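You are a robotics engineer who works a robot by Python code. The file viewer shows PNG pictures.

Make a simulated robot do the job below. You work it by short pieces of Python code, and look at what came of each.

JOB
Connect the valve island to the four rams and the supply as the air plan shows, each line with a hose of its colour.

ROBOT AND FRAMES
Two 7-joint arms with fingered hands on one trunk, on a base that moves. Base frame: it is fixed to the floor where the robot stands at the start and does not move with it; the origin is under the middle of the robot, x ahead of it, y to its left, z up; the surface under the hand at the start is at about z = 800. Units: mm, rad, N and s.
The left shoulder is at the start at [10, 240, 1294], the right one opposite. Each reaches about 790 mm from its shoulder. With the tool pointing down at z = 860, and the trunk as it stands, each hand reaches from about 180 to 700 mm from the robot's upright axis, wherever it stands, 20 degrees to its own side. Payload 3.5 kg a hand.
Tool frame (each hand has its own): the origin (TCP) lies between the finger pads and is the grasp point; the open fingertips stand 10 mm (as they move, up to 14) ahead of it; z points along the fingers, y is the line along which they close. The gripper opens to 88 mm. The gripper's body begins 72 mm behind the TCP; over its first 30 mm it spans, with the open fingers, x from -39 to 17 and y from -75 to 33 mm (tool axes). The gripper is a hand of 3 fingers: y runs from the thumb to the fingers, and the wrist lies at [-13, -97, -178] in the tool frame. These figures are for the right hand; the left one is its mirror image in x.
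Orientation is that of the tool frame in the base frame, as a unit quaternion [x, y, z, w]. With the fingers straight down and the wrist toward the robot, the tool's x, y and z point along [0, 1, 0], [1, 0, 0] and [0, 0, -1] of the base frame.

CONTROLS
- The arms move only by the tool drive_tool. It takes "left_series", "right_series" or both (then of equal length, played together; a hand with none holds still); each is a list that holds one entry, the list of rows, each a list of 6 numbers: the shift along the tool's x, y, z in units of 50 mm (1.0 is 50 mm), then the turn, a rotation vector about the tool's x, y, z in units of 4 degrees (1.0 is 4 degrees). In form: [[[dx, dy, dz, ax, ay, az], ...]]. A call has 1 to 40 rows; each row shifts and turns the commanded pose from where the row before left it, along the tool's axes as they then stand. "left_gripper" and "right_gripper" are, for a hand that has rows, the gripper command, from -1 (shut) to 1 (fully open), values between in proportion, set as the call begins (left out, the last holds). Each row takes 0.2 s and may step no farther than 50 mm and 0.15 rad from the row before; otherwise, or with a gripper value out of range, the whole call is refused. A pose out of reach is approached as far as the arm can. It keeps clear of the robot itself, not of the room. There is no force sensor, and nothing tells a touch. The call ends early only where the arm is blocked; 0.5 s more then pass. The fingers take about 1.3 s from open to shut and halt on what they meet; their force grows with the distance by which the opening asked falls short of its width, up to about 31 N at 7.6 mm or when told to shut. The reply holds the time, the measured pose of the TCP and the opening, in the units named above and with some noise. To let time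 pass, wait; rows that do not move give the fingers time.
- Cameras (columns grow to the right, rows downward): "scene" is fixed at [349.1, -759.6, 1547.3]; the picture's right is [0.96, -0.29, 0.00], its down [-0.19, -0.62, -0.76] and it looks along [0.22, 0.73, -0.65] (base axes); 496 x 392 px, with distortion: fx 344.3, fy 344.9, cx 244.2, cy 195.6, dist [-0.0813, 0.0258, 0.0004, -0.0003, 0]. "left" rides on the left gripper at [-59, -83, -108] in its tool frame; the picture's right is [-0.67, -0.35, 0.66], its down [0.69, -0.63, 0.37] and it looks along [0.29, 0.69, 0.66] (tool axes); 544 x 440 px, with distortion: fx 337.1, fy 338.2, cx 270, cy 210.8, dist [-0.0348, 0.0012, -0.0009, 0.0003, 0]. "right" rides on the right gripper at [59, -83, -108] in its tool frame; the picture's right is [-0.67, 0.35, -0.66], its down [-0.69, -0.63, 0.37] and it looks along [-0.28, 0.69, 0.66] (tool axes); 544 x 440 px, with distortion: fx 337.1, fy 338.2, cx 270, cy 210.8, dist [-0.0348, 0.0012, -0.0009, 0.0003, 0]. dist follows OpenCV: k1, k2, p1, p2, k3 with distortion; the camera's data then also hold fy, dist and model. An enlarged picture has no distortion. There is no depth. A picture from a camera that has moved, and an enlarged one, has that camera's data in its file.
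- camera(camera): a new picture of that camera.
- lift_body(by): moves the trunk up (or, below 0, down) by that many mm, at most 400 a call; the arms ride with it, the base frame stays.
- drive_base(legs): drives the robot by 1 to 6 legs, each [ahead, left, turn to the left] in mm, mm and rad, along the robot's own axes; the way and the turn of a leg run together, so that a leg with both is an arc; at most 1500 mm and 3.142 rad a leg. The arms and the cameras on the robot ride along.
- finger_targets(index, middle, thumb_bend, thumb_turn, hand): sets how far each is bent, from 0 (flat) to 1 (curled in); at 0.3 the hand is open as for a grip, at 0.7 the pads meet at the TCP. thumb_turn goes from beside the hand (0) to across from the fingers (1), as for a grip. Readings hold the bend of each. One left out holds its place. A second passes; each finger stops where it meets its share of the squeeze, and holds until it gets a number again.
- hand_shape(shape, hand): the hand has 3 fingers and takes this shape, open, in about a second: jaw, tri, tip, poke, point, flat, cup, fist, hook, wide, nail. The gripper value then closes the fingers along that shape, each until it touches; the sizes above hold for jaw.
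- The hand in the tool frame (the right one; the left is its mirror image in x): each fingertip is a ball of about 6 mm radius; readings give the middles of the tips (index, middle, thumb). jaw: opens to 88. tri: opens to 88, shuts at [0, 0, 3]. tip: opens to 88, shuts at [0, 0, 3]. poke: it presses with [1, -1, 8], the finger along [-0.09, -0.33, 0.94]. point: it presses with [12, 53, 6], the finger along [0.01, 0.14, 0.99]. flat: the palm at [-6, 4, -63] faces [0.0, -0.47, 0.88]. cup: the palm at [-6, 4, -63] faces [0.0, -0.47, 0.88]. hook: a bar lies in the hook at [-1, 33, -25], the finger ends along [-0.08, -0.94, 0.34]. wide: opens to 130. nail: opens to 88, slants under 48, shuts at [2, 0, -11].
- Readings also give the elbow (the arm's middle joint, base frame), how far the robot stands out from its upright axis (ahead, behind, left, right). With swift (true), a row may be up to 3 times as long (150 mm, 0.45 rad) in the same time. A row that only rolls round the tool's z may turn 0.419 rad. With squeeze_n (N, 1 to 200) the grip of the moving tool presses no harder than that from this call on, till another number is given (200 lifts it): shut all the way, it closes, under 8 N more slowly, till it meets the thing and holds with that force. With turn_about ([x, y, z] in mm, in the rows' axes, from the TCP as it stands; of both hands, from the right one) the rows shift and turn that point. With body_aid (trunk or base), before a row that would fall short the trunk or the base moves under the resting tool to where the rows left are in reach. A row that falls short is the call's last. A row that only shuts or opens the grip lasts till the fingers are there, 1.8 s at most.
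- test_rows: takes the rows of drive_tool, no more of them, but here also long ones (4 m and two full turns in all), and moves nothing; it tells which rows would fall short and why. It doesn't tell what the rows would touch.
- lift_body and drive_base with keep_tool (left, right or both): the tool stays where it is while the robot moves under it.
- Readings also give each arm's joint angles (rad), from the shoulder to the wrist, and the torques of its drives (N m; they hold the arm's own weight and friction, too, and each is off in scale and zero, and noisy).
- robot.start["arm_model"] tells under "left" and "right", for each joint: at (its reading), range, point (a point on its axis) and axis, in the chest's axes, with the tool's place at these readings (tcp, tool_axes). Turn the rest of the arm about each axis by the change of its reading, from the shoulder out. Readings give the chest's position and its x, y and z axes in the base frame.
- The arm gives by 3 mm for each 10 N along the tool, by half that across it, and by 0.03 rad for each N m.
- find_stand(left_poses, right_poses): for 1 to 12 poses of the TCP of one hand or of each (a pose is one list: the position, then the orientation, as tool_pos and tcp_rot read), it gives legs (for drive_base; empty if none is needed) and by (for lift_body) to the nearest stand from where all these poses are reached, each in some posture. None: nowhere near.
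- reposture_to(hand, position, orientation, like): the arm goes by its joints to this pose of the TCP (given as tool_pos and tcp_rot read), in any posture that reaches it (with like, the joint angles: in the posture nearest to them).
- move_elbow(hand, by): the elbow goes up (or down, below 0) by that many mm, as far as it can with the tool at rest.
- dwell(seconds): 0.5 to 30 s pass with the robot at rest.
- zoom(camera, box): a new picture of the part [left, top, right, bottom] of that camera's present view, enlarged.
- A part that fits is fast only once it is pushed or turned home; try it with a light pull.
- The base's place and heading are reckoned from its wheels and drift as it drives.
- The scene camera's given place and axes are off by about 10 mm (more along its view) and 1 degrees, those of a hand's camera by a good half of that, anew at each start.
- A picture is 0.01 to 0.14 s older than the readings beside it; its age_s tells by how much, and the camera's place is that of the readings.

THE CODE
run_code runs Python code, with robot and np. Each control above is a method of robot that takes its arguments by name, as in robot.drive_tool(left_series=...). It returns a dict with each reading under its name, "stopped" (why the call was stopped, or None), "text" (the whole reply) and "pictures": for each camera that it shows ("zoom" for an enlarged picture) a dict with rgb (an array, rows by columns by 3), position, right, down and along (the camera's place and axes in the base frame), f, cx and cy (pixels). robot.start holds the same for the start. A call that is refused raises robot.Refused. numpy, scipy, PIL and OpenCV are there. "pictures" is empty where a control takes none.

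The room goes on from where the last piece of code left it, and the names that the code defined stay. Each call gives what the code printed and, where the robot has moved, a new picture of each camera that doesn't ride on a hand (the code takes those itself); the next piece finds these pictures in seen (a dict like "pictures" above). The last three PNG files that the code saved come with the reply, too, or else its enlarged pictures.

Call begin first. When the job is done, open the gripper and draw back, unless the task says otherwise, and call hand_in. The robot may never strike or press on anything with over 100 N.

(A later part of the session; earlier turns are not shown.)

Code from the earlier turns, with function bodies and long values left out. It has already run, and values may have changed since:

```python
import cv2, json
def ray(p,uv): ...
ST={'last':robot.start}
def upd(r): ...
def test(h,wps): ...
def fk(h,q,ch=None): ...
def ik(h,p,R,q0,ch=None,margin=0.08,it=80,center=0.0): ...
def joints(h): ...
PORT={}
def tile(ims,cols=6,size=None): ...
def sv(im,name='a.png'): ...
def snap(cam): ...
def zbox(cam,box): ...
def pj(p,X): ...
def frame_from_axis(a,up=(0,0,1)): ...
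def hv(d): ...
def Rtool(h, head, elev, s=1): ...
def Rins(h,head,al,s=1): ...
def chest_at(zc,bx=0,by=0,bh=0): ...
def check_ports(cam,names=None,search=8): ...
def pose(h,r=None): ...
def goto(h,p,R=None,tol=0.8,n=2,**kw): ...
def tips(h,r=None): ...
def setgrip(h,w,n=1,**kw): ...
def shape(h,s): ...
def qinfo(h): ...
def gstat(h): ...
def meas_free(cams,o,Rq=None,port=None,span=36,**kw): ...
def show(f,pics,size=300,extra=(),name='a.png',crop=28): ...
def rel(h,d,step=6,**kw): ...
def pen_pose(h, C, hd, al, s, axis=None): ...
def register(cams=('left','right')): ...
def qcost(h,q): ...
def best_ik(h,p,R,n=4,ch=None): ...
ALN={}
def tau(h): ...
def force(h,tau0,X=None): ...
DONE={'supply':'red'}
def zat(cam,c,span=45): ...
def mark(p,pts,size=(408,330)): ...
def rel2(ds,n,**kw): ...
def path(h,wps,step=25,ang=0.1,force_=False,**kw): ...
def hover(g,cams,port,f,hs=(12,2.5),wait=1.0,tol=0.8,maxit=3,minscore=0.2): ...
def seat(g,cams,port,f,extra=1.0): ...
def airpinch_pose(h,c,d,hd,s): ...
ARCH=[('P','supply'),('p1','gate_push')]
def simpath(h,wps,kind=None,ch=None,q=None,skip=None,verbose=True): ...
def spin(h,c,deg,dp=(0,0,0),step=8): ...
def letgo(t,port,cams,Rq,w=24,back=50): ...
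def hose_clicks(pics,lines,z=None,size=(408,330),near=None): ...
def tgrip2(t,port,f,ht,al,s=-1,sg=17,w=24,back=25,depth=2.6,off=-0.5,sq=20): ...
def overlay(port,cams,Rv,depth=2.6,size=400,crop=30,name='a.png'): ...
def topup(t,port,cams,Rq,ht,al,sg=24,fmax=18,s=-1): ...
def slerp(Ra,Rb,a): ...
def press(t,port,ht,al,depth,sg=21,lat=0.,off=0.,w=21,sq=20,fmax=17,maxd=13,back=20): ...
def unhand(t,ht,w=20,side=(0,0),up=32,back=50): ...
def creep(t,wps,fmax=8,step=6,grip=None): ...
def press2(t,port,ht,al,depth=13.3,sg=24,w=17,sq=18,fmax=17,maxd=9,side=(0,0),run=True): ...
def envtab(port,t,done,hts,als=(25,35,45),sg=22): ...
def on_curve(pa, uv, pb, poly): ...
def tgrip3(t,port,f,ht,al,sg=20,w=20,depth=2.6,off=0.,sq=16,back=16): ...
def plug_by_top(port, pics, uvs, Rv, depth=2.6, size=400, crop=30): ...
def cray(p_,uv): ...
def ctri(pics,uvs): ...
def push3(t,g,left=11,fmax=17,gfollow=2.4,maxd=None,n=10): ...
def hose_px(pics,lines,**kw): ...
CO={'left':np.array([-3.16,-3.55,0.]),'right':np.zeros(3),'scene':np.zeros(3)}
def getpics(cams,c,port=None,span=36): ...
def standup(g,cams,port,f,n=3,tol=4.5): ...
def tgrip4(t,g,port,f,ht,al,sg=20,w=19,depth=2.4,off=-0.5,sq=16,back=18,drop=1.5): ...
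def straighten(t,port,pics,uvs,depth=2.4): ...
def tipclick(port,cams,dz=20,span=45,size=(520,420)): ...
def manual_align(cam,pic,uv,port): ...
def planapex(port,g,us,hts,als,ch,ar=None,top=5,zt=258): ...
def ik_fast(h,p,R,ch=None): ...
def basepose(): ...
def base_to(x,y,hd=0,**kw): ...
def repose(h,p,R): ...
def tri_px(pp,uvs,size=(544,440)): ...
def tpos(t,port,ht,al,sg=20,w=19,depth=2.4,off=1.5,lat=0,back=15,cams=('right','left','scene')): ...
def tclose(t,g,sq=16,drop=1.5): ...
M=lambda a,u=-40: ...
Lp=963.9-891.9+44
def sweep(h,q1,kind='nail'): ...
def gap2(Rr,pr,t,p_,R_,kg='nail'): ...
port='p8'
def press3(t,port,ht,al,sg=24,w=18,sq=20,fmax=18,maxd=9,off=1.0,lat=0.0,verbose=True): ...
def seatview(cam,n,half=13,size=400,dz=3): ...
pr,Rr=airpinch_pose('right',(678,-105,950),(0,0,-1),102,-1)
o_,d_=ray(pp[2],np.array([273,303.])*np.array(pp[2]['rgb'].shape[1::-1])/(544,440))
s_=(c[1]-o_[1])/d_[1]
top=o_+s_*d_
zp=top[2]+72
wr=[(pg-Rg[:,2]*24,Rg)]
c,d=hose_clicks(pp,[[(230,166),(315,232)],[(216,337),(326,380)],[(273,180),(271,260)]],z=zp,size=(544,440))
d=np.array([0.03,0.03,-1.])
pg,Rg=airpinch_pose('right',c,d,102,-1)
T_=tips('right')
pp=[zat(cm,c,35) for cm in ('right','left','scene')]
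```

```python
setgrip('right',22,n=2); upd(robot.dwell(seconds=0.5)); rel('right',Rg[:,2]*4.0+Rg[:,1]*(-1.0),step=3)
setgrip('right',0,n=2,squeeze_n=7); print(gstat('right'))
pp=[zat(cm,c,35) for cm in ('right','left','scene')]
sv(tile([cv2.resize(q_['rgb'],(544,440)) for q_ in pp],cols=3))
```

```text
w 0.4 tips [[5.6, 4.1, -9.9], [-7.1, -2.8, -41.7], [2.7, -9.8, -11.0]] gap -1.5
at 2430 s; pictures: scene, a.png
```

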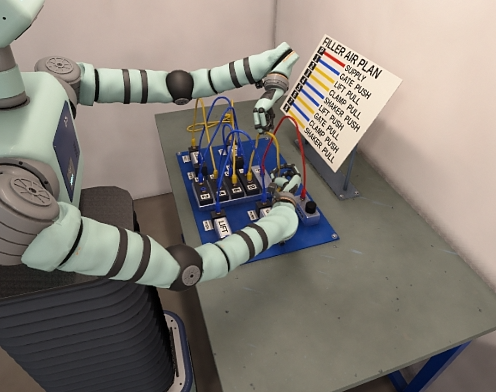

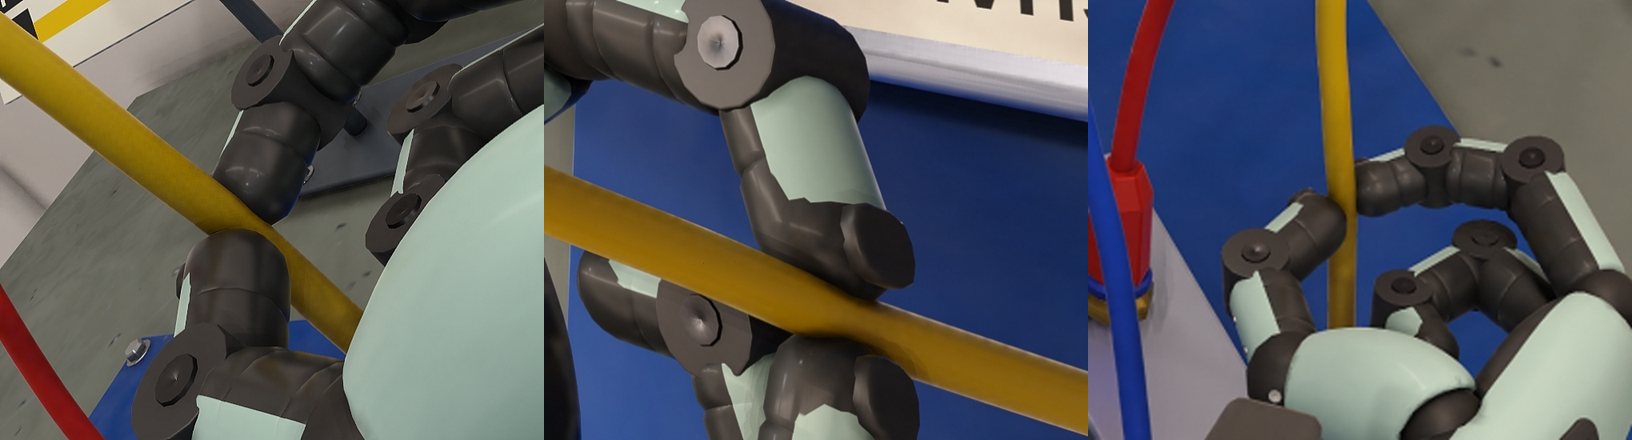

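```python
setgrip('left',28,n=3); p,R=pose('left')
path('left',[(p-R[:,2]*30,R),(p-R[:,2]*30+[-15,0,50],R)],step=12); print(gstat('right'),qinfo('left'))
port='shaker_pull'; Lp=116
p,R=pose('right'); pg,Rg=airpinch_pose('right',PORT[port]+[0,-2,Lp+20],d,108,-1)
wr=[(p+[-2,-25,25],R),(p+[-15,-70,33],R),(pg,Rg)]; simpath('right',wr); path('right',wr,step=8); upd(robot.dwell(seconds=1.0)); print(gstat('right'),qinfo('right'))
sv(tile([zbox('scene',(200,90,330,250))['rgb'],snap('left')['rgb'],snap('right')['rgb']],cols=3))
```

```text
Traceback (most recent call last):
  File "code425", line 2, in <module>
    path('left',[(p-R[:,2]*30,R),(p-R[:,2]*30+[-15,0,50],R)],step=12); print(gstat('right'),qinfo('left'))
    ~~~~^^^^^^^^^^^^^^^^^^^^^^^^^^^^^^^^^^^^^^^^^^^^^^^^^^^^^^^^^^^^^
  File "code100", line 4, in path
    if not t.startswith('every') and not force_: raise RuntimeError(t)
                                                 ^^^^^^^^^^^^^^^^^^^^^
RuntimeError: left hand would fall short: row 2 (row 2: joint 5 at its end (1 is at the shoulder); short by 36.0 mm and 0.0 rad; another posture of the arm reaches the last pose; with body_aid the robot looks for a place from which the rows are in reach)
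at 2432 s; pictures: scene
```

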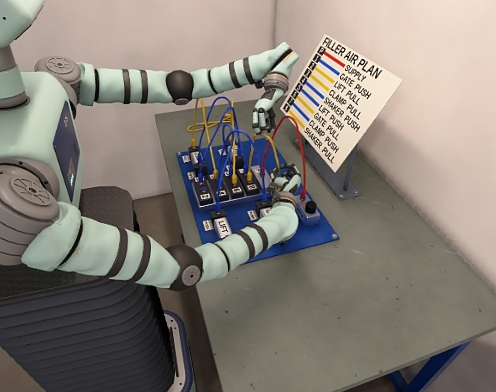

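```python
p,R=pose('left'); Ru=Rtool('left',0,90,-1)
wl=[(p-R[:,2]*22,slerp(R,Ru,0.25)),(p-R[:,2]*30+[-5,0,35],slerp(R,Ru,0.7)),(np.array([590,-20,1190.]),Ru)]
print(test('left',wl)[:100]); simpath('left',wl); path('left',wl,step=12,ang=0.08); print(gstat('right'),qinfo('left'))
port='shaker_pull'; Lp=116
p,R=pose('right'); pg,Rg=airpinch_pose('right',PORT[port]+[0,-2,Lp+20],d,108,-1)
wr=[(p+[-2,-25,25],R),(p+[-15,-70,33],R),(pg,Rg)]; simpath('right',wr); path('right',wr,step=8); upd(robot.dwell(seconds=1.0)); print(gstat('right'),qinfo('right'))
sv(tile([zbox('scene',(200,90,330,250))['rgb'],snap('left')['rgb'],snap('right')['rgb']],cols=3))
```

```text
every row is in reach
left fingertips at the last pose, as now bent (base frame): [[595.0, -35.0, 12
left [env,arch,arm,sign,|q6|] [[197, 20, 107, 197, 234], [204, 21, 123, 230, 214], [237, 45, 159, 285, 206]] q [ 1.41  0.68 -0.53  1.37  2.4  -2.06  0.11] elbow [ 423.  234. 1208.]
w 0.4 tips [[5.6, 4.1, -9.9], [-7.4, -1.7, -49.3], [2.7, -9.8, -11.0]] gap -1.0 left q [ 1.42  0.67 -0.54  1.37  2.4  -2.06  0.12] margin 0.46 elbow [424.8, 237.6, 1210.6]
right [env,arch,arm,sign,|q6|] [[52, 22, 164, 100, 77], [80, 53, 174, 116, 77], [106, 95, 199, 150, 87]] q [ 0.64  0.39 -0.41  1.24  2.41 -0.96  0.26] elbow [ 313. -422.  985.]
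w 0.4 tips [[5.6, 4.1, -9.9], [-7.4, -1.7, -49.3], [2.7, -9.8, -11.0]] gap -1.0 right q [ 0.65  0.41 -0.43  1.24  2.44 -0.95  0.26] margin 0.43 elbow [317.6, -421.0, 986.8]
at 2441 s; pictures: scene, a.png
```

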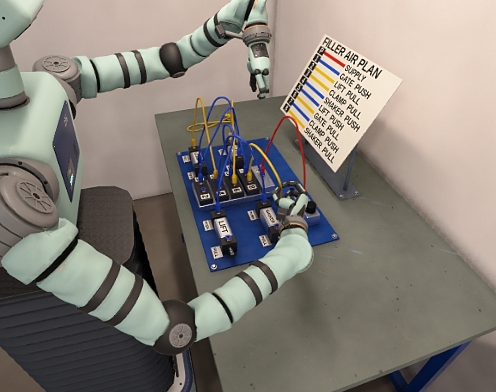

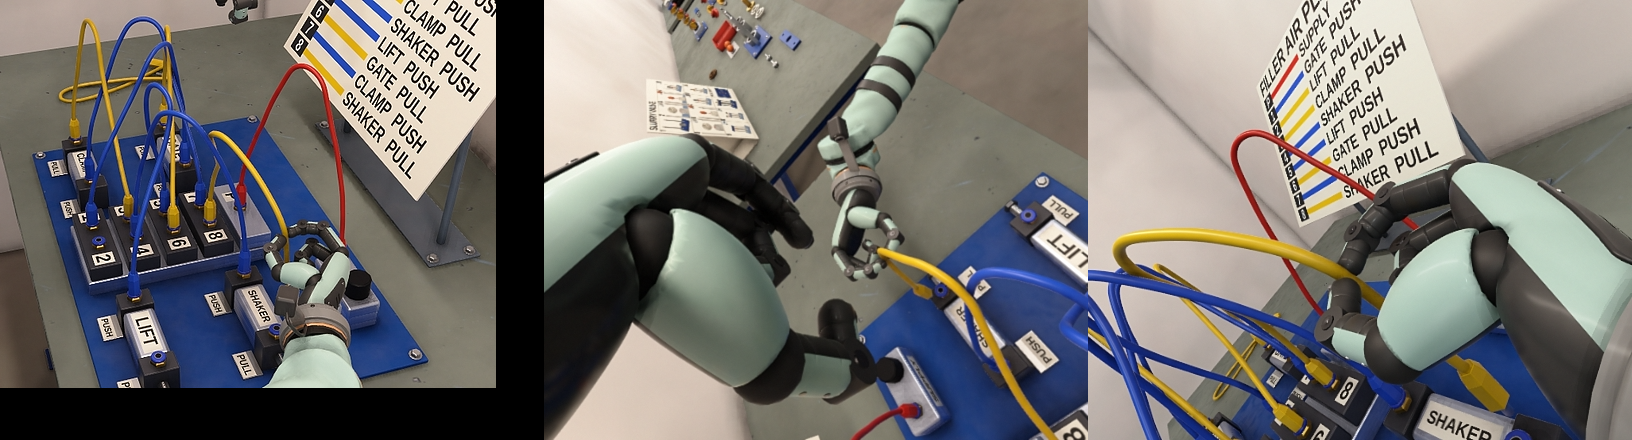

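```python
ht,al=-33,47
pT,RT=pen_pose('left',PORT[port]+[0,0,31],ht,al,-1); pre=pT-hv(ht)*48+[0,-6,20]
wl=[(np.array([575,-70,1195.]),Rtool('left',60,90,-1)),(np.array([565,-110,1170.]),Rins('left',-45,30,-1)),(np.array([560,-115,1080.]),Rins('left',-35,45,-1)),(pre+[-12,0,60],RT),(pre,RT)]
print(test('left',wl)[:200]); simpath('left',wl+[(pT,RT)],kind='jaw')
```

```text
left hand would fall short: row 8, 9, 10 (row 8: the arm would meet the robot's body; short by 75.0 mm and 0.262 rad; another posture of the arm reaches the last pose; with body_aid the robot looks fo
left [env,arch,arm,sign,|q6|] [[257, 63, 186, 299, 180], [284, 110, 152, 298, 86], [222, 97, 87, 300, -1], [145, 79, 55, 295, -1], [128, 67, 65, 300, -1], [47, 69, -21, 149, -1]] q [ 2.06 -0.1  -2.55  1.16  2.04 -0.78  2.98] elbow [ 391.  -25. 1278.]
at 2441 s; pictures: scene
```

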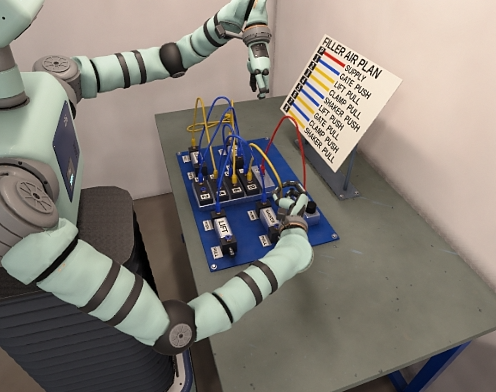

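```python
print(best_ik('left',pT,RT,n=8))
for wl in ([(np.array([580,-50,1200.]),Rtool('left',50,90,-1)),(np.array([575,-80,1200.]),Rtool('left',110,90,-1)),(np.array([570,-110,1190.]),Rins('left',-25,82,-1)),(np.array([565,-125,1080.]),Rins('left',-28,68,-1)),(pre+[-12,0,60],Rins('left',-33,52,-1)),(pre,RT)],
           [(np.array([580,-50,1200.]),Rtool('left',50,90,-1)),(np.array([575,-80,1200.]),Rtool('left',100,90,-1)),(np.array([575,-110,1170.]),Rins('left',-10,70,-1)),(np.array([565,-125,1060.]),Rins('left',-20,60,-1)),(pre+[-12,0,50],Rins('left',-30,52,-1)),(pre,RT)]):
    print(test('left',wl)[:200]); simpath('left',wl+[(pT,RT)],kind='jaw')
```

```text
(np.float64(0.4159314440199528), array([ 1.316,  0.298, -1.62 ,  1.515,  0.878, -1.869, -2.64 ]), array([ 419.627,  131.097, 1115.145]))
left hand would fall short: row 8, 9, 10, 11, 12, 13 (row 8: joint 7 at its end (1 is at the shoulder); short by 5.0 mm and 0.244 rad; another posture of the arm reaches the last pose; with body_aid t
left [env,arch,arm,sign,|q6|] [[258, 64, 195, 298, 181], [303, 106, 189, 296, 184], [310, 125, 175, 302, -1], [235, 118, 74, 304, -1], [147, 82, 51, 296, -1], [128, 67, 65, 300, -1], [47, 69, -21, 149, -1]] q [ 2.06 -0.1  -2.55  1.16  2.04 -0.78  2.98] elbow [ 391.  -25. 1278.]
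left hand would fall short: row 9, 10, 11, 12, 13, 14 (row 9: joint 1, 3, 7 at its end (1 is at the shoulder); short by 7.0 mm and 0.262 rad; another posture of the arm reaches the last pose; with bod
left [env,arch,arm,sign,|q6|] [[258, 64, 195, 298, 181], [302, 106, 189, 296, 184], [302, 122, 154, 300, -1], [212, 112, 68, 304, -1], [141, 76, 52, 298, -1], [128, 67, 66, 301, -1], [47, 69, -21, 149, -1]] q [ 2.06 -0.1  -2.55  1.16  2.04 -0.78  2.98] elbow [ 391.  -25. 1278.]
at 2441 s; pictures: scene
```

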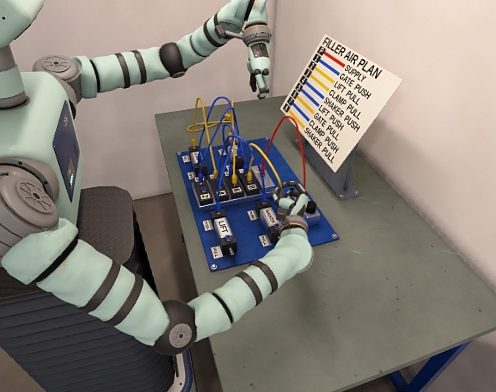

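```python
q0=np.array([0.57,0.0,-0.6,1.33,-0.09,-1.56,2.5]); pg,Rg=pose('right')
for st in [(60,-180,0),(45,-220,0),(45,-220,8),(45,-270,8),(60,-270,5)]:
    for zc in (1210,1250):
        ch=chest_at(zc,*st); row=[]
        for a_,b_ in ((pT,RT),(pre,RT),(np.array([560,-150,1180.]),Rins('left',-25,82,-1))):
            q,ok=ik('left',a_,b_,q0,ch); row.append('%s %.2f q7 %.2f el%s'%(ok,qcost('left',q),q[6],fk('left',q,ch)[2][3].round()))
        q,ok=ik('right',pg-[0,0,30],Rg,joints('right'),ch); row.append('R %s %.2f'%(ok,qcost('right',q)))
        print(st,zc,' | '.join(row))
```

```text
(60, -180, 0) 1210 True 0.32 q7 2.47 el[241.  53. 941.] | True 0.33 q7 2.42 el[207.  66. 926.] | True 0.78 q7 2.59 el[262. -17. 964.] | R True 0.44
(60, -180, 0) 1250 True 0.35 q7 2.55 el[236.  58. 984.] | True 0.32 q7 2.49 el[200.  76. 968.] | True 0.74 q7 2.67 el[240.   5. 991.] | R True 0.67
(45, -220, 0) 1210 True 0.26 q7 2.42 el[230.  41. 943.] | True 0.28 q7 2.37 el[196.  55. 930.] | True 0.69 q7 2.54 el[253. -29. 960.] | R True 0.57
(45, -220, 0) 1250 True 0.29 q7 2.50 el[225.  45. 987.] | True 0.27 q7 2.44 el[189.  64. 973.] | True 0.65 q7 2.63 el[229.  -6. 989.] | R False 1.07
(45, -220, 8) 1210 True 0.29 q7 2.40 el[221.  34. 957.] | True 0.27 q7 2.34 el[187.  47. 939.] | True 0.66 q7 2.55 el[236. -24. 972.] | R True 0.43
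(45, -220, 8) 1250 True 0.33 q7 2.48 el[ 217.   35. 1002.] | True 0.27 q7 2.41 el[180.  54. 982.] | True 0.63 q7 2.63 el[ 213.   -5. 1000.] | R True 0.54
(45, -270, 8) 1210 True 0.23 q7 2.34 el[211.  18. 955.] | True 0.23 q7 2.29 el[177.  33. 940.] | True 0.60 q7 2.49 el[232. -41. 964.] | R True 0.50
(45, -270, 8) 1250 True 0.26 q7 2.41 el[ 207.   20. 1000.] | True 0.23 q7 2.35 el[169.  39. 984.] | True 0.56 q7 2.57 el[205. -21. 994.] | R True 0.84
(60, -270, 5) 1210 True 0.23 q7 2.35 el[217.  24. 944.] | True 0.25 q7 2.30 el[183.  38. 933.] | True 0.70 q7 2.47 el[245. -46. 955.] | R True 0.52
(60, -270, 5) 1250 True 0.25 q7 2.42 el[212.  27. 988.] | True 0.24 q7 2.37 el[175.  46. 976.] | True 0.63 q7 2.56 el[217. -22. 985.] | R True 0.82
at 2441 s; pictures: none, as the robot has not moved
```

```python
p1=pose('right')[0]
base_to(50,-210,5,keep_tool='right'); print(pose('right')[0]-p1,gstat('right'),qinfo('right'),pose('left')[0])
register(('left',))
pT,RT=pen_pose('left',PORT[port]+[0,0,31],ht,al,-1); pre=pT-hv(ht)*48+[0,-6,20]
wl=[(np.array([565,-100,1200.]),Rtool('left',55,90,-1)),(np.array([570,-120,1200.]),Rtool('left',110,90,-1)),(np.array([565,-135,1180.]),Rins('left',-25,82,-1)),(np.array([562,-130,1070.]),Rins('left',-28,68,-1)),(pre+[-12,0,60],Rins('left',-33,52,-1)),(pre,RT)]
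print(test('left',wl)[:200]); simpath('left',wl+[(pT,RT)],kind='jaw')
```

```text
stopped None [  50.6 -207.4    4.3]
[ 0.199 -0.5   -0.2  ] w 0.4 tips [[5.6, 4.1, -9.9], [-7.4, -1.7, -49.3], [2.7, -9.8, -11.0]] gap -1.0 right q [ 0.76  0.26 -0.45  1.07  2.36 -0.81  0.16] margin 0.50 elbow [332.4, -452.5, 999.3] [ 551.276  -87.04  1190.8  ]
left 2 [ 1.9 -2.6]; drift {'d': array([-6.762, -2.688,  0.   ]), 'th': np.float64(-0.1034687609831967)} rms 0.11
every row is in reach
left fingertips at the last pose, as now bent (base frame): [[592.0, -82.0, 919.0], [556.0, -87.0, 934.0], [569.0, -117.0, 921.0]]
left [env,arch,arm,sign,|q6|] [[266, 114, 176, 316, 182], [305, 141, 168, 309, 184], [128, 88, 138, 311, 195], [131, 77, 61, 279, 200], [97, 44, 21, 237, 188], [52, 39, 45, 222, 176], [33, 37, 16, 188, 162]] q [ 0.77  0.32 -0.92  1.56  0.28 -1.62  2.83] elbow [281.  99. 994.]
at 2445 s; pictures: scene, 5033_zoom.png, 5034_zoom.png
```

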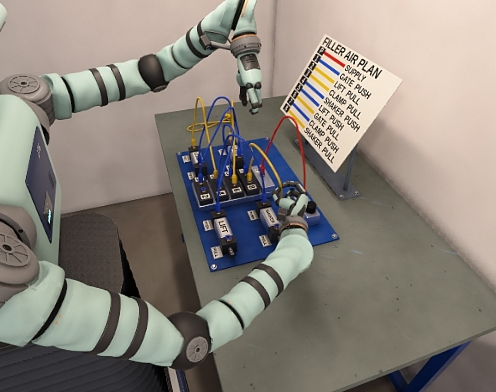

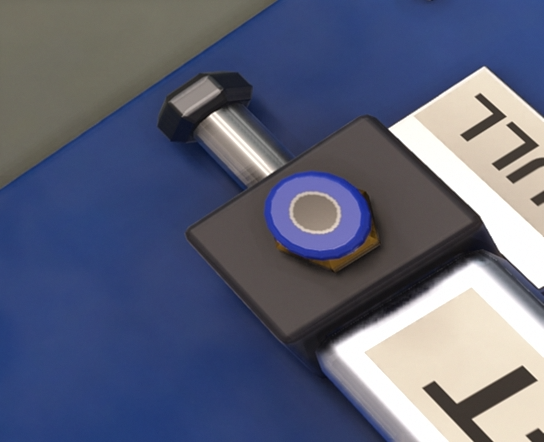

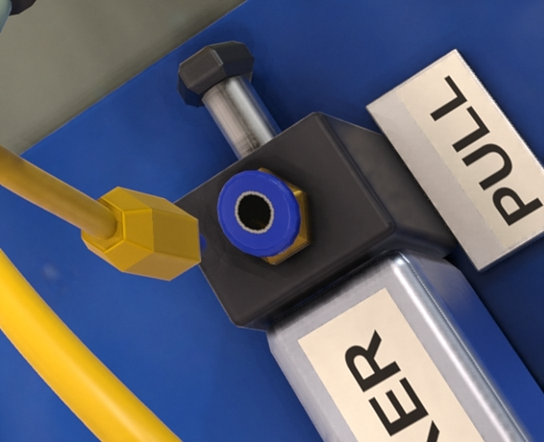

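```python
path('left',wl[:3],step=25,ang=0.12); shape('left','jaw'); setgrip('left',21,n=2); print(qinfo('left'))
path('left',wl[3:5],step=18); ST['tf']=tau('left'); creep('left',wl[5:],fmax=10,step=12); print(qinfo('left'),gstat('right'))
register(('left',))
pp=[zat(cm,PORT[port]+[5,0,35],50) for cm in ('left','right','scene')]
sv(tile([mark(q_,[PORT[port]],size=(544,440)) for q_ in pp],cols=3))
```

```text
left q [ 0.86  0.21 -0.69  2.12  0.16 -2.08  3.02] margin -0.02 elbow [305.4, 67.1, 1009.1]
F [-0. -0.  0.] err [-0.7  2.7  0.7]; 
left q [ 0.55  0.26 -0.72  1.79  0.18 -1.69  2.6 ] margin 0.40 elbow [228.0, 95.4, 951.5] w 0.4 tips [[5.6, 4.1, -9.9], [-7.4, -1.7, -49.3], [2.7, -9.8, -11.0]] gap -1.0
left 1 [-1.6  1.6]; drift {'d': array([-5.206, -4.308,  0.   ]), 'th': np.float64(-0.1034687609831967)} rms 0.0
at 2459 s; pictures: scene, a.png
```

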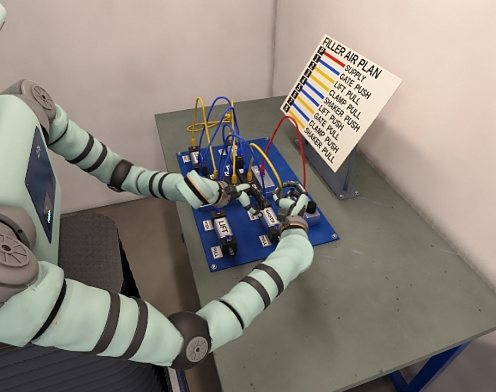

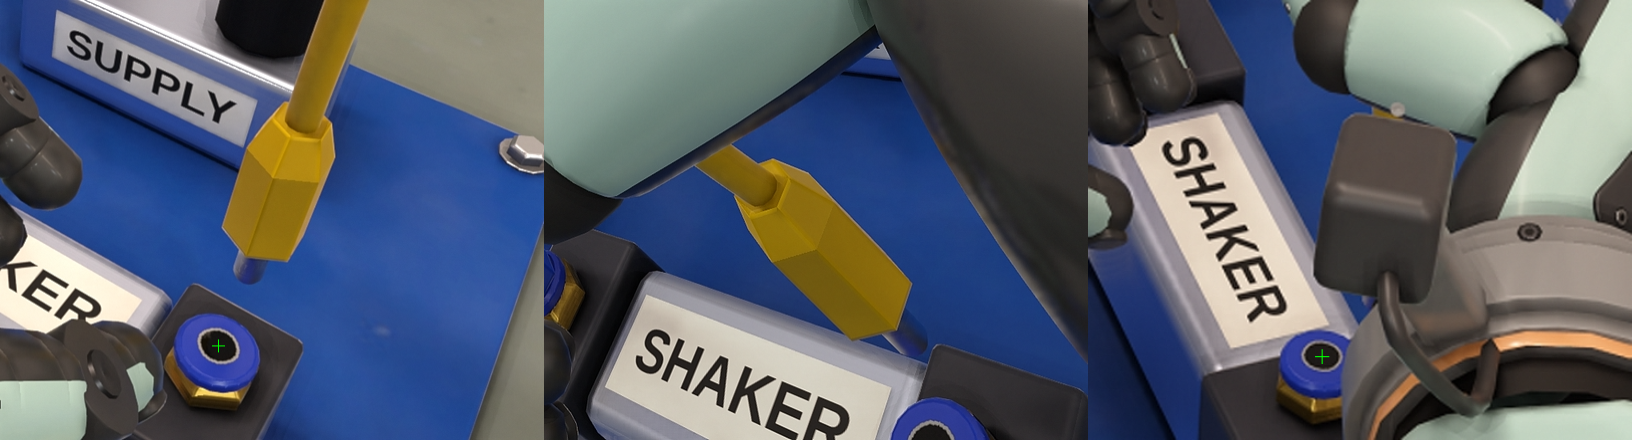

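```python
o,pr_=check_ports('right',search=8); print({k:v.round(1) for k,v in o.items()},pj(pr_,PORT[port]))
top,e=tri_px(pp[:2],[(306,124),(221,193)]); print(top,e)
CO['left']=np.zeros(3); CO['right']=np.zeros(3); ALN.clear()
z=zat('right',PORT[port],30)
sv(tile([mark(z,[PORT[port]],size=(544,440)),pr_['rgb']],cols=2)); print(z['rgb'].shape)
```

```text
{} [[424.243 443.062]]
[ 633.019 -126.708  910.85 ] 0.3
(442, 544, 3)
at 2459 s; pictures: a.png
```

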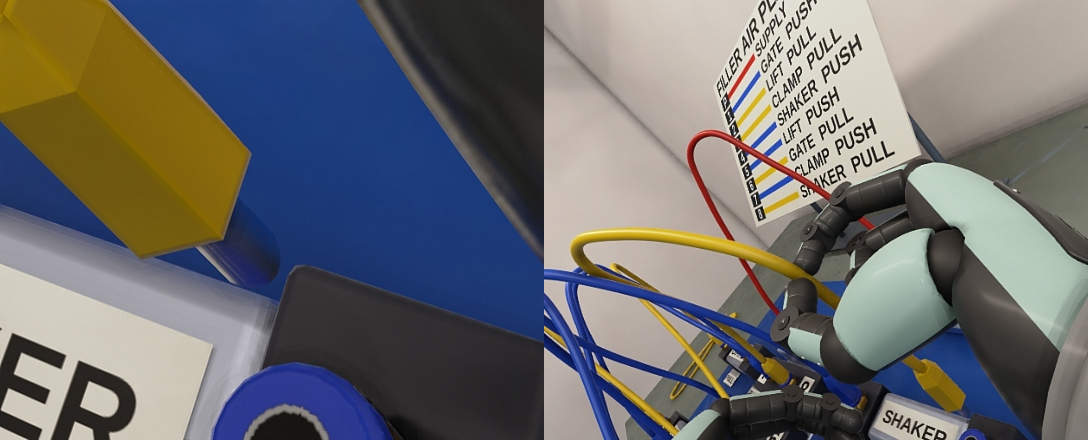

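```python
rel('right',[0,0,7],step=4); rel('right',[-12,0,0],step=4); upd(robot.dwell(seconds=1.2))
o,pr_=check_ports('right',search=8); print({k:v.round(1) for k,v in o.items()},pj(pr_,PORT[port]))
if port in o: CO['right']=-o[port]
cams=('left','right')
f,pics=meas_free(cams,top+[-12,0,7-30],port=port,dp=3); show(f,pics,size=400,crop=36,extra=[PORT[port]])
```

```text
{} [[439.651 428.222]]
left aligned [-0.2 -0.  -0.1]; right aligned [-0.7  1.6  0.9]; 
 shoulder [ 619.3 -124.8  890. ] tilt [0.1 0. ] score [0.38 0.41] shift 0.1 tip-port [-1.5  2.6 17.3]
at 2463 s; pictures: scene, a.png
```

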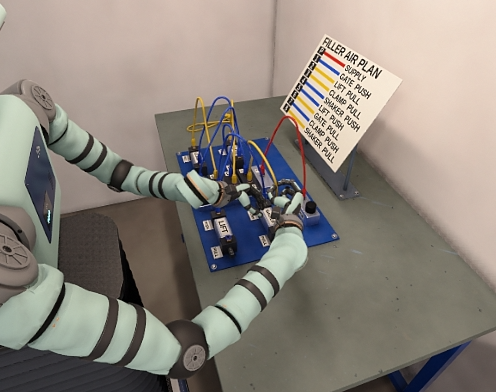

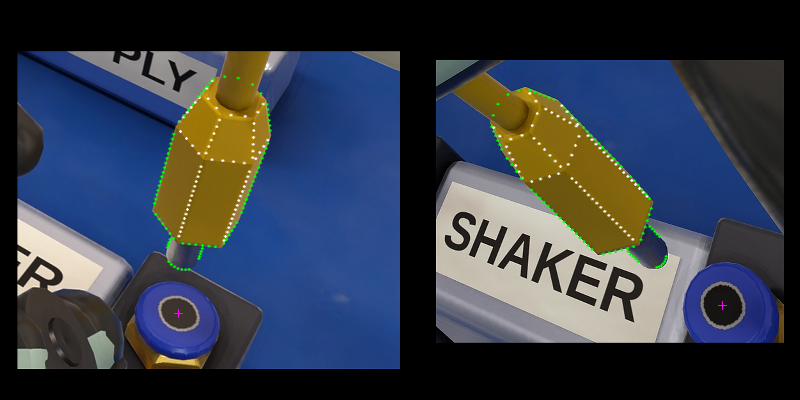

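```python
CO['right']=np.array([-0.7,1.6,0.9]); ALN.pop('right',None)
f,pics,ok=hover('right',cams,port,f); print(ok); show(f,pics,size=400,name='b.png')
if ok:
    f,pics=seat('right',cams,port,f,extra=-0.6); show(f,pics,size=400)
pg_,Rg_=pose('right'); pT,RT=pen_pose('left',PORT[port]+[0,0,31]+hv(ht)*1.5,ht,al,-1); print(gap2(Rg_,pg_,'left',pT,RT))
```

```text
left aligned [-0.2  0.  -0.1]; right aligned [-0.7 -0.  -0.2]; tip-port [ 0.4 -0.4 11.7] tilt [-0.2 -0.1] score [0.34 0.38] shift 0.0
tip-port [0.7 0.4 2.3] tilt [-0. -0.] score [0.34 0.37] shift 1.0
tip-port [-1.9 -0.   2.8] tilt [0.1 0.1] score [0.33 0.38] shift 0.1
tip-port [ 1.3 -0.1  1.2] tilt [-0. -0.] score [0.34 0.38] shift 0.4
tip-port [0.  0.2 2.1] tilt [-0.4 -0.1] score [0.33 0.24] shift 0.1
True
tip-port [-0.6  0.  -1. ] tilt [ 0.  -0.1] score [0.35 0.35] shift 0.1
12(th2-cam)
at 2474 s; pictures: scene, b.png, a.png
```

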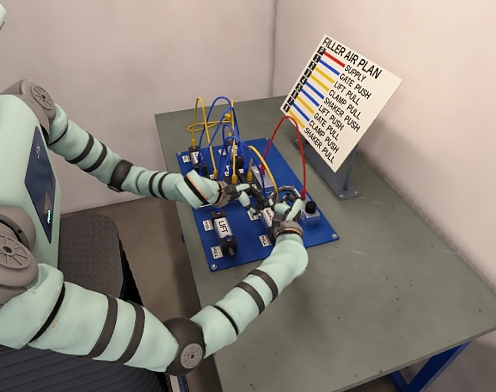

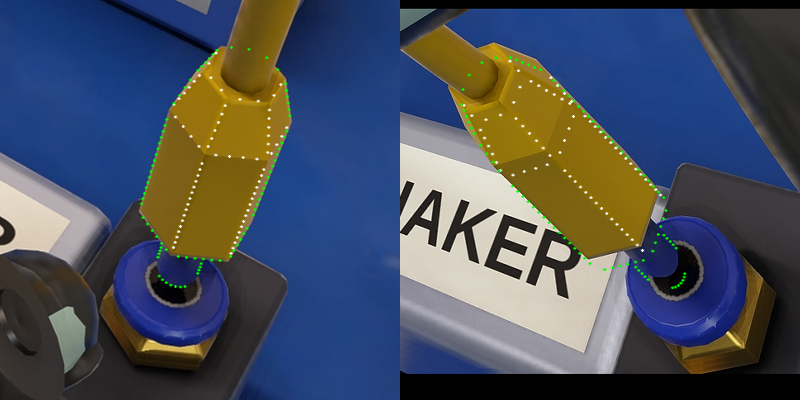

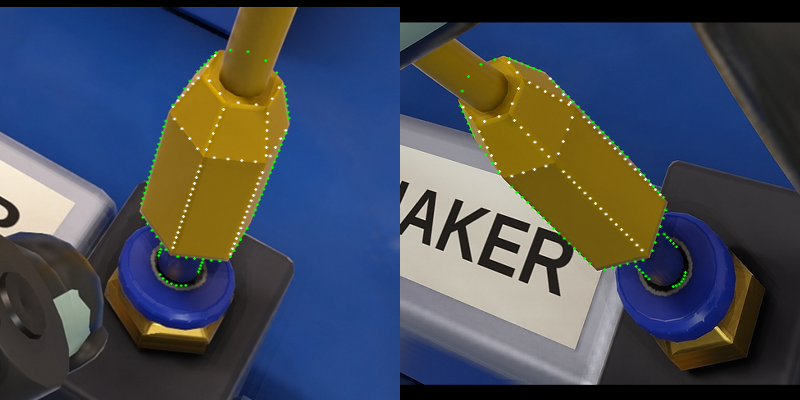

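```python
rel('right',[0,0,-0.8]); ht=-39
pT,RT=pen_pose('left',PORT[port]+[0,0,31]+hv(ht)*1.0,ht,al,-1); print(gap2(Rg_,pg_,'left',pT,RT)); pre=pT-hv(ht)*45+[0,0,18]
path('left',[(pre,RT)],step=8,ang=0.05)
tpos('left',port,ht,al,w=18,off=1.0,back=18); print(qinfo('left'))
T_=tips('left'); pp=[zat(cm,PORT[port]+[0,0,25],45) for cm in ('left','right','scene')]
sv(tile([mark(q_,list(T_)+[PORT[port],PORT[port]+[0,0,42]],size=(544,440)) for q_ in pp],cols=3))
```

```text
17(th2-cam)
F [-1.1  0.   0.3] h [ 5.3 -3.9  1.8] lat [-18.9 -16.5  16.2] z [ 5.9 -4.4  3. ]
left q [ 0.67  0.29 -0.78  1.6   0.19 -1.46  2.55] margin 0.45 elbow [261.1, 95.9, 975.8]
at 2478 s; pictures: scene, a.png
```

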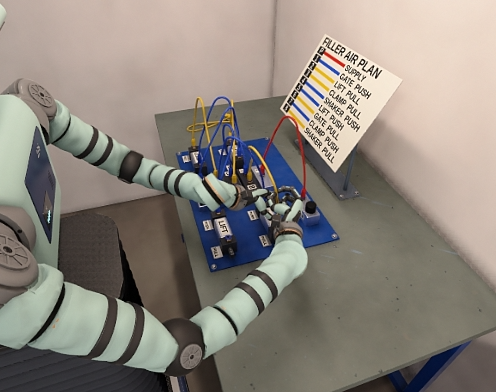

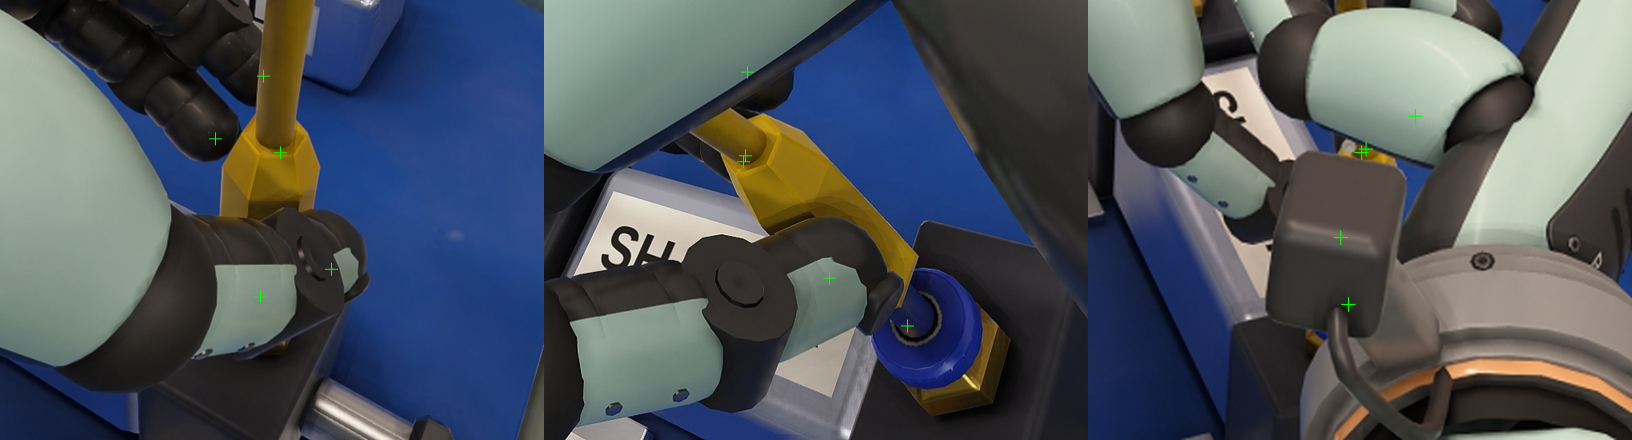

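```python
rel('left',-hv(ht)*0.7+[0,0,-1.5]); tclose('left','right',drop=0)
Rv=frame_from_axis((0,0,-1),f[1][:,1]); pics=overlay(port,('left','right'),Rv)
```

```text
w 5.5 tips [[-4.9, 10.4, 3.4], [10.4, 9.5, 3.8], [0.3, -10.6, 3.6]] gap 8.5
w 5.4 tips [[-6.8, 9.5, 3.6], [8.9, 9.4, 3.3], [-0.1, -9.9, 2.8]] gap 7.4 [ 1.1 -0.8 -0.2]
at 2482 s; pictures: scene, a.png
```

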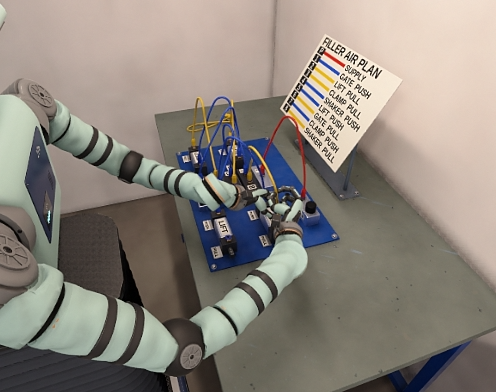

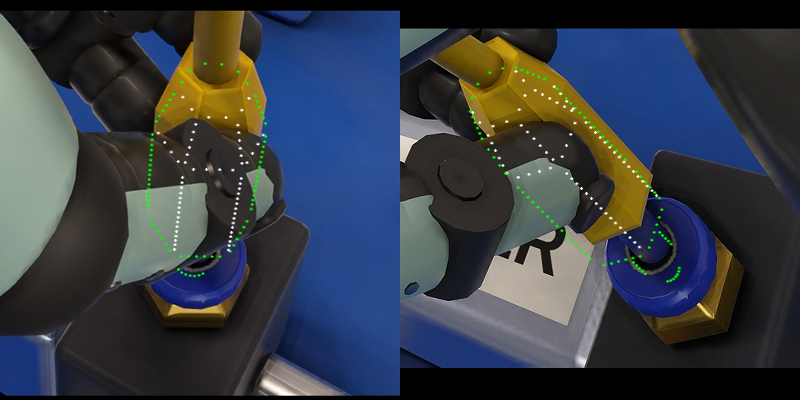

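```python
rel2({'left':[0,0,-3.0],'right':[0,0,-2.5]},2); print(force('left',ST['t0']).round(1))
pics=overlay(port,('left','right'),Rv)
```

```text
[-0.5  0.5  4.3]
at 2483 s; pictures: scene, a.png
```

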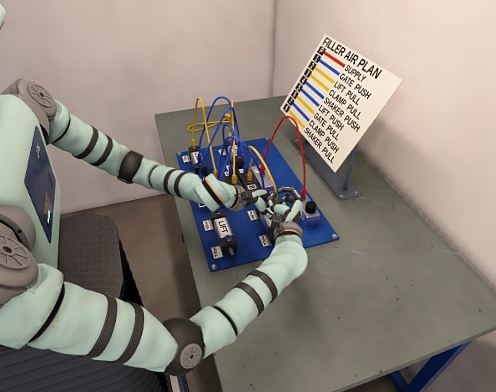

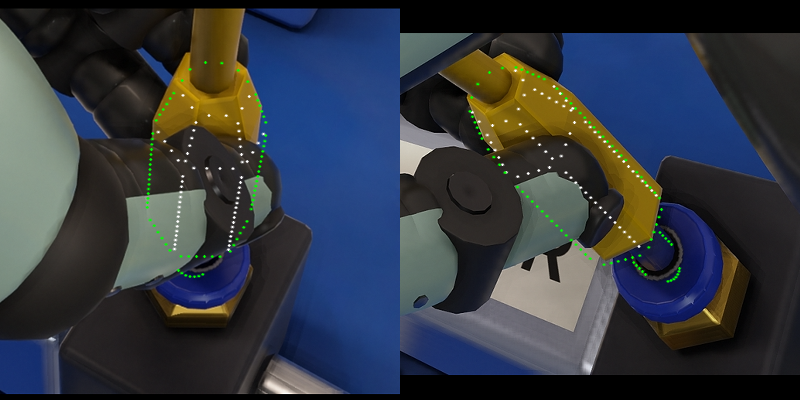

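```python
push3('left','right',left=11.5,fmax=19)
F=force('left',ST['t0'])[2]; rel('left',[0,0,max(F-12,0)*0.25],step=2.5); setgrip('left',21,n=3); print(pose('left')[0]-pT)
path('left',[(pT-hv(ht)*16+[0,0,-4],RT),(pT-hv(ht)*42+[0,0,12],RT)],step=8)
sv(tile([seatview('left',port),seatview('right',port),cv2.resize(zat('left',PORT[port]+[0,0,10],24)['rgb'],(495,400))],cols=3))
```

```text
-2.2 mm 4.7 N; -4.7 mm 9.6 N; -6.8 mm 12.1 N; -8.5 mm 15.2 N; -12.4 mm 13.5 N; -12.9 mm 17.7 N; -17.2 mm 19.9 N; [-1. -1. 20.] w 7.7 tips [[-3.9, 9.6, 4.1], [9.2, 8.6, 2.9], [-4.1, -10.4, 1.6]] gap 7.5
[  1.12    2.173 -25.81 ]
at 2492 s; pictures: scene, a.png
```

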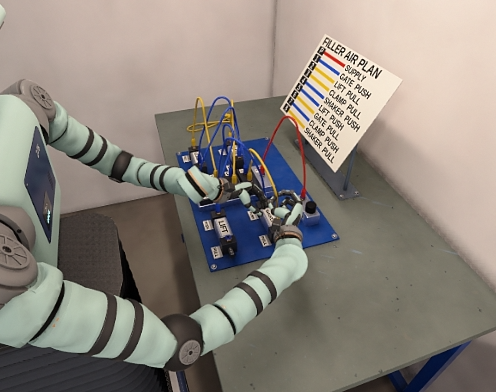

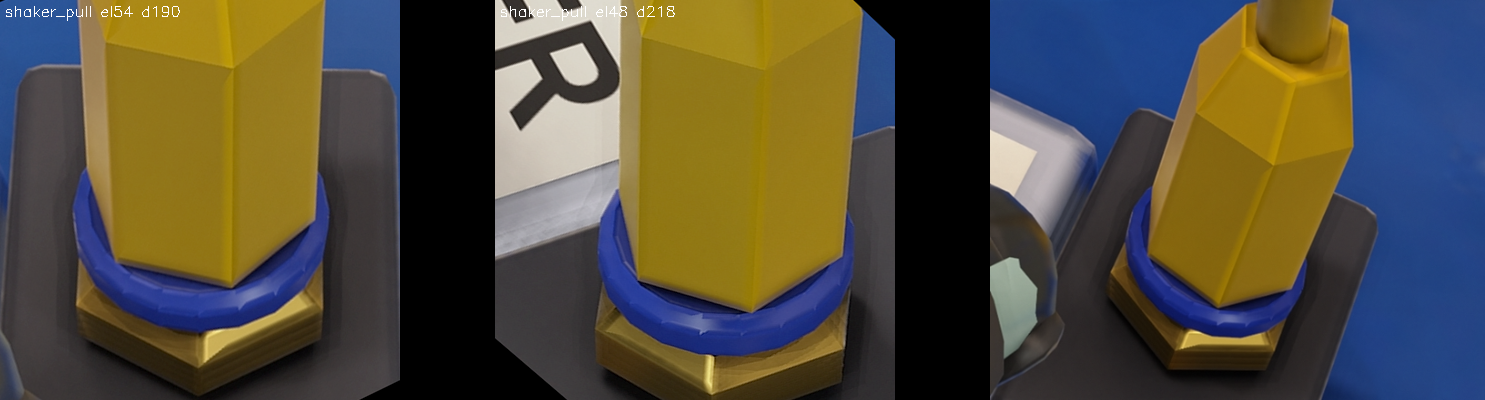

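```python
setgrip('right',28,n=3); p,R=pose('right'); print(gstat('right'))
path('right',[(p-R[:,2]*25,R),(p-R[:,2]*80+[0,0,10],R)],step=10)
DONE[port]='yellow'; ARCH.append(('p8','shaker_pull'))
ims=[seatview('left',port)]
print(press3('left',port,ht,al,off=0.8))
ims+=[seatview('left',port),cv2.resize(zbox('scene',(190,90,330,260))['rgb'],(511,400))]; sv(tile(ims,cols=3))
```

```text
w 27.6 tips [[1.5, 20.4, -10.1], [-7.7, -2.5, -40.5], [1.0, -20.8, -11.2]] gap 17.8
F [ 1. -0. -1.] err [0.4 0.1 0. ]; F [ 1.  0. -1.] err [ 0.3 -1.2 -0.3]; 
w 2.9 tips [[-6.3, 4.1, 2.8], [9.8, 10.4, 4.3], [-1.0, -8.8, 3.0]] gap 4.1 [-2.1 -0.4  3. ] [ 0.8 -1.6  1. ]
-0.2 mm 8.8 N; -0.5 mm 13.6 N; -1.1 mm 20.5 N; w 2.8 tips [[-6.3, 6.9, 3.0], [9.1, 12.0, 4.6], [-0.9, -7.8, 3.3]] gap 5.2
left on [ 1.3 -0.3 15.8]
opened at [ 0.6 -2.4 -7. ]
True
at 2507 s; pictures: scene, a.png
```

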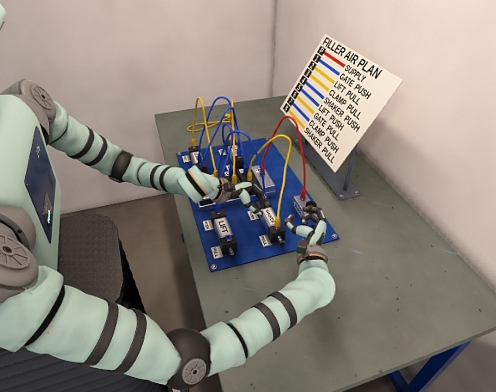

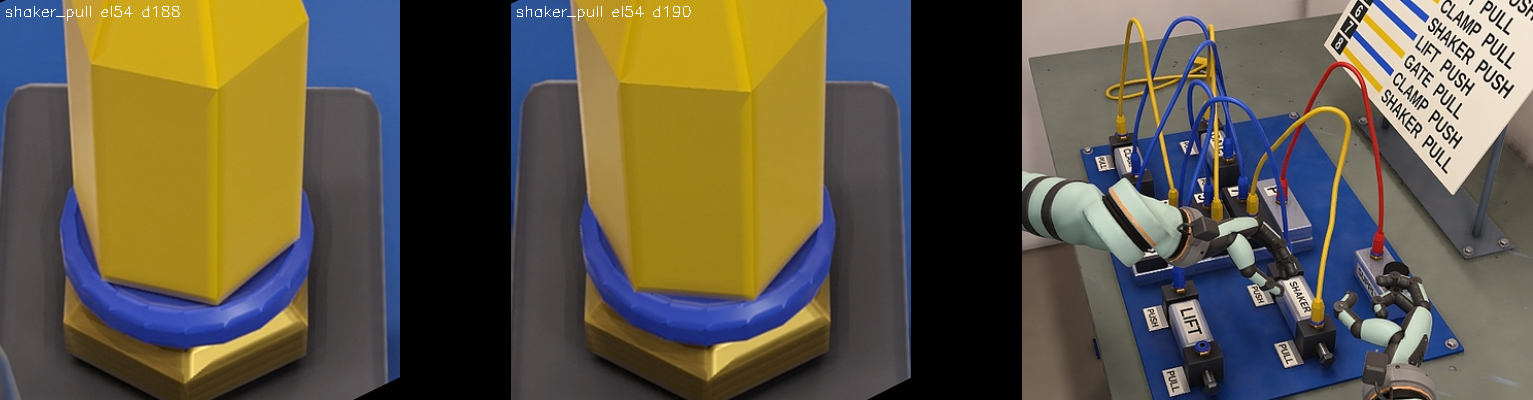

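```python
p,R=pose('left')
wl=[(p+[-15,-5,55],Rins('left',-33,52,-1)),(np.array([555,-130,1070.]),Rins('left',-28,68,-1)),(np.array([555,-135,1180.]),Rins('left',-25,82,-1)),(np.array([550,-100,1205.]),Rtool('left',110,90,-1)),(np.array([510,0,1225.]),Rtool('left',80,90,-1))]
print(test('left',wl)[:100]); simpath('left',wl); path('left',wl,step=25,ang=0.12); shape('left','nail'); print(qinfo('left'))
p,R=pose('right'); pr,Rr=airpinch_pose('right',(560,-230,900),(0,0,-1),112,-1)
wr=[(p+[-10,-50,0],R),(pr+[0,-30,50],Rr),(pr,Rr)]
print(test('right',wr)[:100]); simpath('right',wr); path('right',wr,step=20); print(qinfo('right'))
sv(snap('right')['rgb'],'b.png')
ims=[]
for n in ('lift_push','p4','p3','p5','p6','p7','p8','P'):
    try: ims.append(seatview('right',n))
    except Exception as e: print(n,e)
sv(tile(ims,cols=4))
```

```text
left hand would fall short: row 6, 7, 8, 9 (row 6: the arm would meet the robot's body; short by 3.0
left [env,arch,arm,sign,|q6|] [[61, 28, 89, 220, 165], [106, 32, 85, 241, 179], [134, 62, 132, 296, 190], [138, 111, 202, 312, -1], [218, 101, 248, 317, -1]] q [ 1.86 -0.38  1.25  1.81  0.25 -2.84  0.29] elbow [ 340. -136. 1237.]
Traceback (most recent call last):
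  File "code440", line 3, in <module>
    print(test('left',wl)[:100]); simpath('left',wl); path('left',wl,step=25,ang=0.12); shape('left','nail'); print(qinfo('left'))
                                                      ~~~~^^^^^^^^^^^^^^^^^^^^^^^^^^^^
  File "code100", line 4, in path
    if not t.startswith('every') and not force_: raise RuntimeError(t)
                                                 ^^^^^^^^^^^^^^^^^^^^^
RuntimeError: left hand would fall short: row 6, 7, 8, 9 (row 6: the arm would meet the robot's body; short by 3.0 mm and 0.122 rad; another posture of the arm reaches the last pose; with body_aid the robot looks for a place from which the rows are in reach)
at 2507 s; pictures: scene
```

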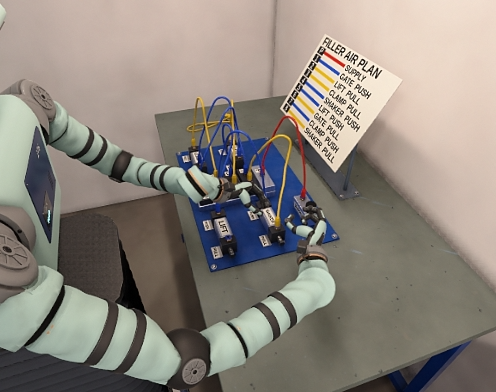

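```python
p,R=pose('right'); path('right',[(p+[10,-110,10],R)],step=20)
p,R=pose('left'); Rg=Rtool('left',90,90,-1)
wl=[(p+[-15,-10,45],R),(np.array([548,-130,1010.]),slerp(R,Rg,0.4)),(np.array([530,-150,1050.]),Rg),(np.array([535,-130,1200.]),Rtool('left',75,90,-1)),(np.array([520,0,1225.]),Rtool('left',75,90,-1))]
print(test('left',wl)[:200]); simpath('left',wl)
```

```text
every row is in reach
left fingertips at the last pose, as now bent (base frame): [[540.0, -5.0, 1220.0], [544.0, 9.0, 1220.0], [510.0, 8.0, 1220.0]]
left [env,arch,arm,sign,|q6|] [[56, 27, 189, 218, 163], [90, 28, 182, 236, 184], [128, 40, 174, 264, 218], [144, 82, 186, 300, 265], [219, 97, 294, 344, 275]] q [ 1.24  0.71 -0.19  1.89  2.23 -2.75  1.75] elbow [ 343.  181. 1170.]
at 2509 s; pictures: scene
```

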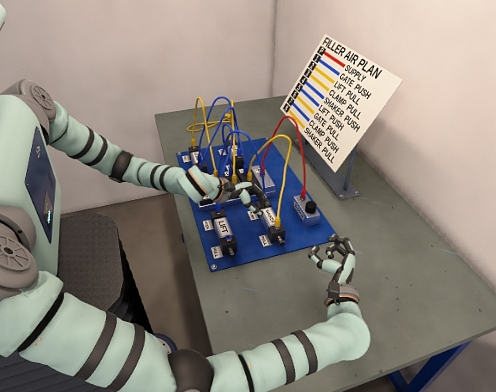

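```python
path('left',wl[:3],step=25,ang=0.12); r=upd(robot.move_elbow(hand='left',by=80.0)); print(qinfo('left'))
path('left',wl[3:],step=25,ang=0.12); shape('left','nail'); print(qinfo('left'))
p,R=pose('right'); pr,Rr=airpinch_pose('right',(570,-225,900),(0,0,-1),112,-1)
wr=[(pr+[0,-40,45],Rr),(pr,Rr)]
print(test('right',wr)[:100]); simpath('right',wr); path('right',wr,step=20); print(qinfo('right'))
sv(snap('right')['rgb'],'b.png')
ims=[]
for n in ('lift_push','p4','p3','p5','p6','p7','p8','P'):
    try: ims.append(seatview('right',n))
    except Exception as e: print(n,e)
sv(tile(ims,cols=4))
```

```text
left q [ 1.24  0.53 -0.88  1.9   1.47 -2.2   2.  ] margin 0.61 elbow [365.1, 129.9, 1132.5]
left q [ 1.35  0.95 -0.45  1.88  2.05 -2.23  1.46] margin 0.63 elbow [321.5, 230.5, 1223.7]
every row is in reach
right fingertips at the last pose, as now bent (base frame): [[596.0, -214.0, 
right [env,arch,arm,sign,|q6|] [[80, 132, 369, 289, 119], [35, 84, 373, 265, 119]] q [ 0.52  0.28 -0.24  1.06  2.36 -1.2   0.16] elbow [ 274. -490.  952.]
right q [ 0.52  0.27 -0.23  1.06  2.35 -1.21  0.17] margin 0.51 elbow [277.6, -483.9, 955.2]
at 2529 s; pictures: scene, b.png, a.png
```

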